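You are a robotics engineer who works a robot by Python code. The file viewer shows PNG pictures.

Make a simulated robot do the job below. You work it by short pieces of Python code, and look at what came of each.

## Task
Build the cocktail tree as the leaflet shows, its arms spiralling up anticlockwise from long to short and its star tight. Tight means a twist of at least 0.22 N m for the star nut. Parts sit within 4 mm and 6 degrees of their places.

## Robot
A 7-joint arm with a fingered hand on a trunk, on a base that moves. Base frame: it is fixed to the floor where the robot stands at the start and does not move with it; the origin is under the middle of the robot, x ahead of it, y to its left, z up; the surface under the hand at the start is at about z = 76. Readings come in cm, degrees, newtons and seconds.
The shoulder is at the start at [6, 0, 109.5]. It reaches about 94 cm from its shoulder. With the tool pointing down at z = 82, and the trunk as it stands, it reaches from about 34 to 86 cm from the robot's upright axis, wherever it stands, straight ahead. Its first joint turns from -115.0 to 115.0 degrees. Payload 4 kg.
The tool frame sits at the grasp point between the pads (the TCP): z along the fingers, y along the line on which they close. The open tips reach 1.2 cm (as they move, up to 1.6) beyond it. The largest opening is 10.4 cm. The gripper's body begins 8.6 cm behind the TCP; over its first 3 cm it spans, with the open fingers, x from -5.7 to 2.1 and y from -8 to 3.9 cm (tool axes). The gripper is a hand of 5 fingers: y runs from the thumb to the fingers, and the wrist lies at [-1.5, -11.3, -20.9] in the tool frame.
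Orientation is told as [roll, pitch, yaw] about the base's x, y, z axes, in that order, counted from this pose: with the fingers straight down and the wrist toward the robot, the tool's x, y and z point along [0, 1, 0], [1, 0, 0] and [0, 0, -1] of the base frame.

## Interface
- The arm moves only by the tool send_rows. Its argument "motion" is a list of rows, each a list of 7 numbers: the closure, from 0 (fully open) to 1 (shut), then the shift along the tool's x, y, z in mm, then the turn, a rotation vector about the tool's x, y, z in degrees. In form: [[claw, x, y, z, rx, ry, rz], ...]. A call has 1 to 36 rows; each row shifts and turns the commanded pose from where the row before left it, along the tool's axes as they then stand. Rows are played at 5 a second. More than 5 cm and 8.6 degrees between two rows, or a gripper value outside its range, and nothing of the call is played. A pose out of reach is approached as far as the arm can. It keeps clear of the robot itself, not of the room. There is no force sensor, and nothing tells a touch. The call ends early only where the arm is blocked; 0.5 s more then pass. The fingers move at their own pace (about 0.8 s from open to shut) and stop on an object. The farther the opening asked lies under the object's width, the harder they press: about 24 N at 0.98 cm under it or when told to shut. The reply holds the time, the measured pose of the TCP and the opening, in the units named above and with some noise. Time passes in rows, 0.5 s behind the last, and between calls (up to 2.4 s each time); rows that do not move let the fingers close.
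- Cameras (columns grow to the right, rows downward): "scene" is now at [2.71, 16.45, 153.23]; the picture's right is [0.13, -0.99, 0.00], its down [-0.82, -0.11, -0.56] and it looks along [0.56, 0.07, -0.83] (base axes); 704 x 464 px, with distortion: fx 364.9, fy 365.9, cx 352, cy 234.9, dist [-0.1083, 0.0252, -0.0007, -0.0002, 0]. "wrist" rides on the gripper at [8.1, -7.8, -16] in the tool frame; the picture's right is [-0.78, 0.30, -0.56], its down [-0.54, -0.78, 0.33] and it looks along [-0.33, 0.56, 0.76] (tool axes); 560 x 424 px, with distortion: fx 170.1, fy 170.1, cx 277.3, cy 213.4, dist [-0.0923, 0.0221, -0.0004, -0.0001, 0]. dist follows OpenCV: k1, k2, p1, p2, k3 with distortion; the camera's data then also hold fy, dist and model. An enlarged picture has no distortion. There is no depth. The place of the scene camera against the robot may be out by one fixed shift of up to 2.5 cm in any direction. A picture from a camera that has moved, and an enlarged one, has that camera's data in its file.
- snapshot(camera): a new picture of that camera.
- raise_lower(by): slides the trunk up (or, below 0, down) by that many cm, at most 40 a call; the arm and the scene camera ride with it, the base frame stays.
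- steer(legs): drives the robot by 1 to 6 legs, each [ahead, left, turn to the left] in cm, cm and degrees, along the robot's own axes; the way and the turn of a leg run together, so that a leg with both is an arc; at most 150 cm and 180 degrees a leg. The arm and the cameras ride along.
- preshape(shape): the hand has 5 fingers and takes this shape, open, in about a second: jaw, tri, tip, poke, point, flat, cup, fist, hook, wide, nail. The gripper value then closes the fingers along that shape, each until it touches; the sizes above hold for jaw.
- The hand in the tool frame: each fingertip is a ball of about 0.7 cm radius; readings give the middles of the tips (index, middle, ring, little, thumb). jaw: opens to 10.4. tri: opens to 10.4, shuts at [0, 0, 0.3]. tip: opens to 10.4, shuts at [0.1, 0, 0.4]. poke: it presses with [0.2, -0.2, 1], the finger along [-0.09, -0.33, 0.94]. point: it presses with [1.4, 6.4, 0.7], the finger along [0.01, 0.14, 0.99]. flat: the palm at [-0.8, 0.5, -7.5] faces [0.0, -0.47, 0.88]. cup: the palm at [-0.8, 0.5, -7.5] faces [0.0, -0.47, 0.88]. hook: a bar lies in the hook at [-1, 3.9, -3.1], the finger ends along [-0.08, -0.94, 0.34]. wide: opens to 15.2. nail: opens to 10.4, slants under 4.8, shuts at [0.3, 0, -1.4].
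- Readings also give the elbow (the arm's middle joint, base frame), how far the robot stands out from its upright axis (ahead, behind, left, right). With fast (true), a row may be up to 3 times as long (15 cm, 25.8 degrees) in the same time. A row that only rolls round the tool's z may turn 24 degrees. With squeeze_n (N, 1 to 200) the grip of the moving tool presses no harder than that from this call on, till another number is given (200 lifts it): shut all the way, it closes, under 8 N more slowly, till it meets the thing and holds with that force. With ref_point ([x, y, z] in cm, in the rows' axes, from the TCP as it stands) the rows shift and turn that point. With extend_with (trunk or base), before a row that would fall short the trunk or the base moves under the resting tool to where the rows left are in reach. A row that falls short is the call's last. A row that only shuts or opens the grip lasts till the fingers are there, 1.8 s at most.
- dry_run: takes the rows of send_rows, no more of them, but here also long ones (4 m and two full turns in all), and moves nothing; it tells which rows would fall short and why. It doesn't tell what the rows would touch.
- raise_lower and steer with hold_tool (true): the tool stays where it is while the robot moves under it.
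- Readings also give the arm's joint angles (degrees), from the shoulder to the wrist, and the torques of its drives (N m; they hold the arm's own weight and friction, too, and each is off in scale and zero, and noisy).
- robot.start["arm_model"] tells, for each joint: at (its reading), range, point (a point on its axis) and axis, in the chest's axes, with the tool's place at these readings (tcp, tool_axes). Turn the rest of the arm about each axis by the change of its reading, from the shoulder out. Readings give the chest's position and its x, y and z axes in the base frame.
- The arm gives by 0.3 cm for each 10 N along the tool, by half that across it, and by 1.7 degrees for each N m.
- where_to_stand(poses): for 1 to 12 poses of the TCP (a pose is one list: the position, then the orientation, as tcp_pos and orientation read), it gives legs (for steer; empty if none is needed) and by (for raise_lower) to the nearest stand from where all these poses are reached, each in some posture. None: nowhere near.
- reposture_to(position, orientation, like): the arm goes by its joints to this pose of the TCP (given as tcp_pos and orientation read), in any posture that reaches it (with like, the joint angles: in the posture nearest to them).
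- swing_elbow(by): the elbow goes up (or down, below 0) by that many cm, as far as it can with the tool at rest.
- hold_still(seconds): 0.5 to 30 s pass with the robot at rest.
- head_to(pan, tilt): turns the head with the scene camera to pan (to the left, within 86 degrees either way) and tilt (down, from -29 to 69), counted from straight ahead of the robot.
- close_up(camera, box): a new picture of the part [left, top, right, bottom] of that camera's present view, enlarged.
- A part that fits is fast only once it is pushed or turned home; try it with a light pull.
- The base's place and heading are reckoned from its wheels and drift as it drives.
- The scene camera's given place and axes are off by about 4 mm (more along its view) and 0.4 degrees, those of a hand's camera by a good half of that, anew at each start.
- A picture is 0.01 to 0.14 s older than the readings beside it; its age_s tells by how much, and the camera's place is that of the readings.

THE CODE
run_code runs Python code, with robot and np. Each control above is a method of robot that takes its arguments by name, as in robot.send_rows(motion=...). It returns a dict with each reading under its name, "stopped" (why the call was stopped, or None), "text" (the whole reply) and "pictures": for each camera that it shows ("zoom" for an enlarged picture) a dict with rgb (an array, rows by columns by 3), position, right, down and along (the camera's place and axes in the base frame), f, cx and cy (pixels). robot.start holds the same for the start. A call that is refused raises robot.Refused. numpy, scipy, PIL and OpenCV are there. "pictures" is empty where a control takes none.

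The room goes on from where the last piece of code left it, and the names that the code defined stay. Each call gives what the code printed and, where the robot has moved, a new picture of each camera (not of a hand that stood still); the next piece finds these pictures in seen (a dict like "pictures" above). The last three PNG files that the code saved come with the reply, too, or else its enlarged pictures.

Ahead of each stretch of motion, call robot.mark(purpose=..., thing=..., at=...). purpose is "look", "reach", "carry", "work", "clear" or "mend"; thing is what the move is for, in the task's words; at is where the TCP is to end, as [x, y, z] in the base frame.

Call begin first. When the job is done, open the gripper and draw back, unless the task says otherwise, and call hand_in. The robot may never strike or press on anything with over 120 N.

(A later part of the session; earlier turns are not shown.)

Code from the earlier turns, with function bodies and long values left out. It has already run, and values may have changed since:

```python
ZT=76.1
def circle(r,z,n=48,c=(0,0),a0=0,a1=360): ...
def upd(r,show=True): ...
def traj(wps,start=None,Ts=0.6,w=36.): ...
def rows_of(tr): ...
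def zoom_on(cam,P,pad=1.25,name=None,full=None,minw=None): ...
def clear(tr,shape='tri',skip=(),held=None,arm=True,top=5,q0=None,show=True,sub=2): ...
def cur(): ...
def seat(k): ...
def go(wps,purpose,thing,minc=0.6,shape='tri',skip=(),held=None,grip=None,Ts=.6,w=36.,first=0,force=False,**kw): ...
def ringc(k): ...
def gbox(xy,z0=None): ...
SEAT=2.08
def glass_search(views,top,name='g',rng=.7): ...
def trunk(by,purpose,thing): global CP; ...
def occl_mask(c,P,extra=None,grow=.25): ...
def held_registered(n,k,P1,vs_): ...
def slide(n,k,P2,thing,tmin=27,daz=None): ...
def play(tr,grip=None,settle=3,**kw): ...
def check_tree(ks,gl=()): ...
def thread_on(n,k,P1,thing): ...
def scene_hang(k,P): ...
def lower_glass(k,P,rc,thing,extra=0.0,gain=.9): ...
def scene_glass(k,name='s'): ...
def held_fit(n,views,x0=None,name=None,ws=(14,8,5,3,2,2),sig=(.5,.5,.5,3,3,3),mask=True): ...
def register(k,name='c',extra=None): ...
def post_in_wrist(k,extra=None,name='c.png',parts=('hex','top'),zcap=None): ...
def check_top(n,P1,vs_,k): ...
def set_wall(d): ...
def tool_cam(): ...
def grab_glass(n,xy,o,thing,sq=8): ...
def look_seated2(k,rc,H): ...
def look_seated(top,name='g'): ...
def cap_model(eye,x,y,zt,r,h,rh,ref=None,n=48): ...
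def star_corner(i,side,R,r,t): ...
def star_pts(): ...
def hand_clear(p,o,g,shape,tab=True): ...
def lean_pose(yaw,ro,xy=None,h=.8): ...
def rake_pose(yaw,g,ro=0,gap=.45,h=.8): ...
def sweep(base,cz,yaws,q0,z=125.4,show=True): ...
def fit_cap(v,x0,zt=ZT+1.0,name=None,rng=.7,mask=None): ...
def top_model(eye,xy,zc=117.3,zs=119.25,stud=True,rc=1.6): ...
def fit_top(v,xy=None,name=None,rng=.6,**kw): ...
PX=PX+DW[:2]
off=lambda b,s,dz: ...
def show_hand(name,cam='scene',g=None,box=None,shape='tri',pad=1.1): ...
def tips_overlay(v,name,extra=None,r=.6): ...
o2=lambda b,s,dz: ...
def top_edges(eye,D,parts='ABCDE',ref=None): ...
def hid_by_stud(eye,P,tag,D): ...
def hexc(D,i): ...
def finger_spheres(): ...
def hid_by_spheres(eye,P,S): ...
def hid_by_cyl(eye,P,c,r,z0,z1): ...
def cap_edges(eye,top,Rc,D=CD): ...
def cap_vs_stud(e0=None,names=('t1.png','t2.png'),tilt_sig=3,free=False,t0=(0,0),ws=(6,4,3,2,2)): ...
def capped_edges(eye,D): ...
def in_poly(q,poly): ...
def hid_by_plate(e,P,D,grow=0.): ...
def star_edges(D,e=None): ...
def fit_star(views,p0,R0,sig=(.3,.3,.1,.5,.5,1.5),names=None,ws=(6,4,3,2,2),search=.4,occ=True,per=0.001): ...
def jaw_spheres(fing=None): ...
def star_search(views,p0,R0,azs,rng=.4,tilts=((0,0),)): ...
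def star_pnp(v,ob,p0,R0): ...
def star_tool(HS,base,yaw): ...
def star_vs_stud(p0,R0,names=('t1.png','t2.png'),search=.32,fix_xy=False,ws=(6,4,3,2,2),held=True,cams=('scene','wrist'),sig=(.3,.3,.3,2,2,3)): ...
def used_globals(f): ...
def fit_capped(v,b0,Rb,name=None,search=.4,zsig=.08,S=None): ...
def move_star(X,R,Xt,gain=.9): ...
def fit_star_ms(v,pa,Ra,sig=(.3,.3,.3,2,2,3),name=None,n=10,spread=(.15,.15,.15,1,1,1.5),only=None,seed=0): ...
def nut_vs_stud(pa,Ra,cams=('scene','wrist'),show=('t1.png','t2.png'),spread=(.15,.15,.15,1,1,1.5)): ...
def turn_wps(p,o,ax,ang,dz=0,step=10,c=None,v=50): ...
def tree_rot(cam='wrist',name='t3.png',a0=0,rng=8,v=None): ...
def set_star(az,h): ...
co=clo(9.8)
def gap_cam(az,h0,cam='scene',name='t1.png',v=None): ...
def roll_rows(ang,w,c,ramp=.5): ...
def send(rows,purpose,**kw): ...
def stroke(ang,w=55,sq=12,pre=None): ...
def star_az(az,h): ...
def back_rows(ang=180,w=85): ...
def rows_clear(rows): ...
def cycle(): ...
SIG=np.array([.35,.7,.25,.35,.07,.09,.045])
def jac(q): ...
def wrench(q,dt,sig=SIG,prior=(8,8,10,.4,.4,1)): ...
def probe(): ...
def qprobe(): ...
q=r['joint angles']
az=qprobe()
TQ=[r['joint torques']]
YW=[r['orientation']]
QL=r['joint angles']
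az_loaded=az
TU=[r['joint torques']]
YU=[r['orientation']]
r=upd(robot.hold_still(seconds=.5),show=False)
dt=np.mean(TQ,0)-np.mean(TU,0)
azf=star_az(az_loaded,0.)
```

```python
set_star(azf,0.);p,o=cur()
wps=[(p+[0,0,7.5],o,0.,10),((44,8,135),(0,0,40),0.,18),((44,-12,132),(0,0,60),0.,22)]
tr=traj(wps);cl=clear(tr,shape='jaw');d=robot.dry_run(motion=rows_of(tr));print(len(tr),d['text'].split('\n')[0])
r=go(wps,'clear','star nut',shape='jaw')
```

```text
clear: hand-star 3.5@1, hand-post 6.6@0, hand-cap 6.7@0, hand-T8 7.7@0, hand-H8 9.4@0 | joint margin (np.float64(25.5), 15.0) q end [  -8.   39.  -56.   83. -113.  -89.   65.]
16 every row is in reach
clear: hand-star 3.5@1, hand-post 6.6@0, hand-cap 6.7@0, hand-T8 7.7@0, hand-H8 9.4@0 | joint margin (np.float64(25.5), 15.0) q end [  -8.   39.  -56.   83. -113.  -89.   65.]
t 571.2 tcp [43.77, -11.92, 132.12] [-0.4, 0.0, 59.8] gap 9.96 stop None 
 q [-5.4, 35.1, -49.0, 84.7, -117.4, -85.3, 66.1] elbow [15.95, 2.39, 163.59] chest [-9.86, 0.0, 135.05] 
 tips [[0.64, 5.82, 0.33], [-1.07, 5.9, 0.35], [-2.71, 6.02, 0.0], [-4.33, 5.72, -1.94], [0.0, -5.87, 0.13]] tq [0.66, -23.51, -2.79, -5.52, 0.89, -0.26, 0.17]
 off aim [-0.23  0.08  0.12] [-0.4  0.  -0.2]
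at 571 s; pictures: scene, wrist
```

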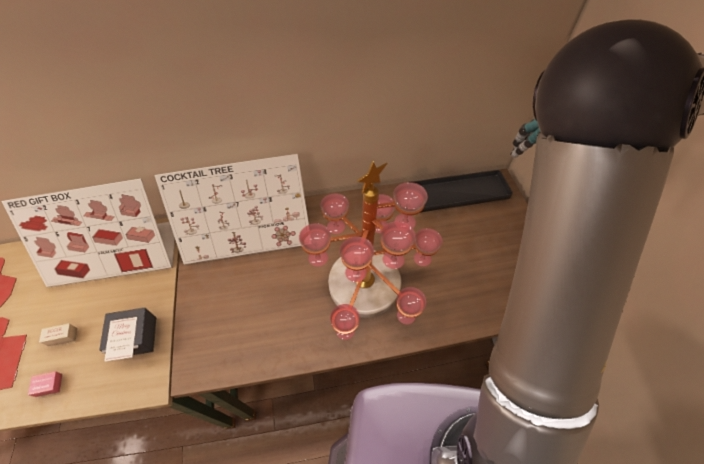

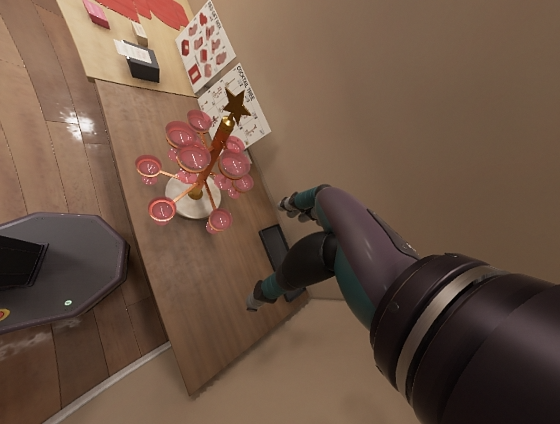

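```python
check_tree(range(9),gl=range(9))
print('wrist camera')
for k in range(9):
    top=ringc(k)+[0,0,SEAT];v=zoom_on('wrist',gbox(top[:2],top[2]-10.1),1.3);print(k,end=' ');glass_search([v],top,name=None,rng=.4)
pts=np.vstack([circle(4,ringc(k)[2],6,ringc(k)[:2])[0] for k in range(9)]+[np.r_[PX,129][None],circle(9,ZT,8,PX)[0]])
zoom_on('scene',pts,1.08,name='t1.png');zoom_on('wrist',pts,1.08,name='t2.png');zoom_on('scene',np.array([np.r_[PX,112],np.r_[PX,129]]),1.15,name='t3.png');
```

```text
arm 0 az off, dz [-0.55  0.02] [(18, 26)] glass foot [27.47 22.97 79.15] rim [27.47 22.92 89.25] tilt [-0.01 -0.25] [(72, 84)]
arm 1 az off, dz [-0.16  0.05] [(25, 26)] glass foot [32.83  6.68 82.55] rim [32.79  6.69 92.65] tilt [-0.23  0.07] [(78, 84)]
arm 2 az off, dz [-3.25  0.03] [(7, 26)] glass foot [49.7   3.25 85.9 ] rim [48.96  2.9  95.97] tilt [-4.22 -1.99] [(37, 84)]
arm 3 az off, dz [-0.63  0.  ] [(8, 18)] glass foot [57.17 16.84 89.23] rim [57.04 16.81 99.33] tilt [-0.75 -0.14] [(48, 84)]
arm 4 az off, dz [0.   0.06] [(12, 18)] glass foot [52.75 29.11 92.7 ] rim [ 52.74  29.16 102.8 ] tilt [-0.05  0.25] [(69, 84)]
arm 5 az off, dz [-0.15  0.03] [(17, 18)] glass foot [40.05 31.68 96.  ] rim [ 39.98  31.76 106.1 ] tilt [-0.42  0.42] [(66, 84)]
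arm 6 az off, dz [-0.18 -0.  ] [(5, 10)] glass foot [35.03 21.22 99.7 ] rim [ 35.1   21.13 109.8 ] tilt [ 0.36 -0.52] [(75, 84)]
arm 7 az off, dz [-0.04 -0.  ] [(9, 10)] glass foot [ 37.99  12.63 102.93] rim [ 38.12  12.65 113.03] tilt [0.76 0.12] [(70, 84)]
arm 8 az off, dz [-0.73  0.02] [(10, 10)] glass foot [ 46.87  10.74 106.38] rim [ 46.74  10.78 116.48] tilt [-0.73  0.21] [(61, 84)]
wrist camera
0 glass foot [27.48 22.9  79.17] rim [27.42 22.84 89.27] tilt [-0.32 -0.35] [(69, 84)]
1 glass foot [32.88  6.59 82.79] rim [32.82  6.51 92.89] tilt [-0.34 -0.49] [(70, 84)]
2 glass foot [49.6   3.22 85.93] rim [49.53  3.33 96.03] tilt [-0.43  0.65] [(82, 84)]
3 glass foot [57.13 16.99 89.16] rim [57.05 17.1  99.26] tilt [-0.47  0.58] [(70, 84)]
4 glass foot [52.78 29.23 92.57] rim [ 52.76  29.29 102.67] tilt [-0.1   0.34] [(65, 84)]
5 glass foot [40.46 32.07 95.98] rim [ 39.78  31.66 106.05] tilt [-3.83 -2.34] [(40, 84)]
6 glass foot [35.09 21.31 99.45] rim [ 35.18  21.19 109.55] tilt [ 0.51 -0.66] [(71, 84)]
7 glass foot [ 37.94  12.52 103.17] rim [ 38.06  12.44 113.27] tilt [ 0.69 -0.44] [(76, 84)]
8 glass foot [ 46.9   10.7  106.37] rim [ 46.77  10.74 116.47] tilt [-0.69  0.21] [(72, 84)]
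at 571 s; pictures: t1.png, t2.png, t3.png
```

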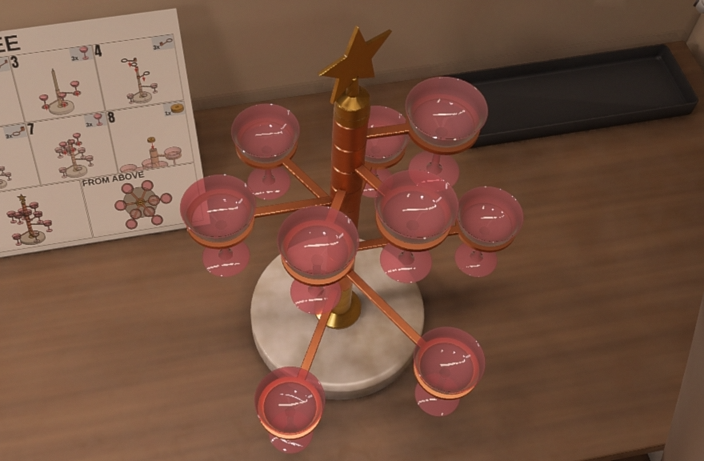

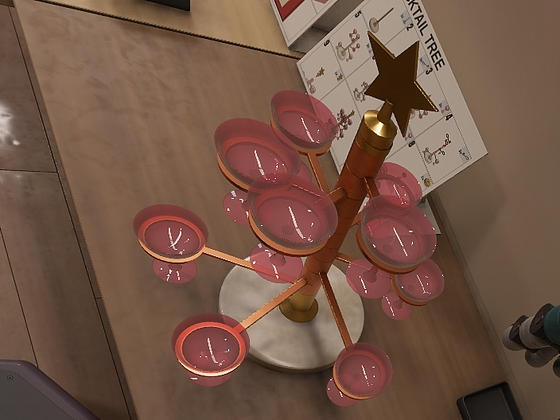

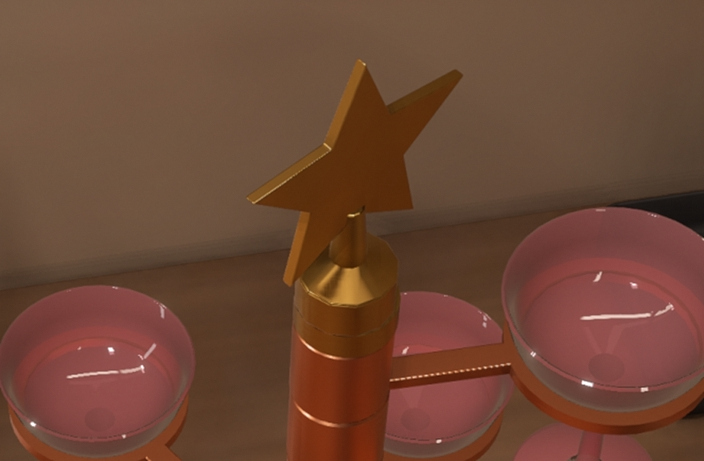

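Request:
hand_in()

```text
Handed in.
```

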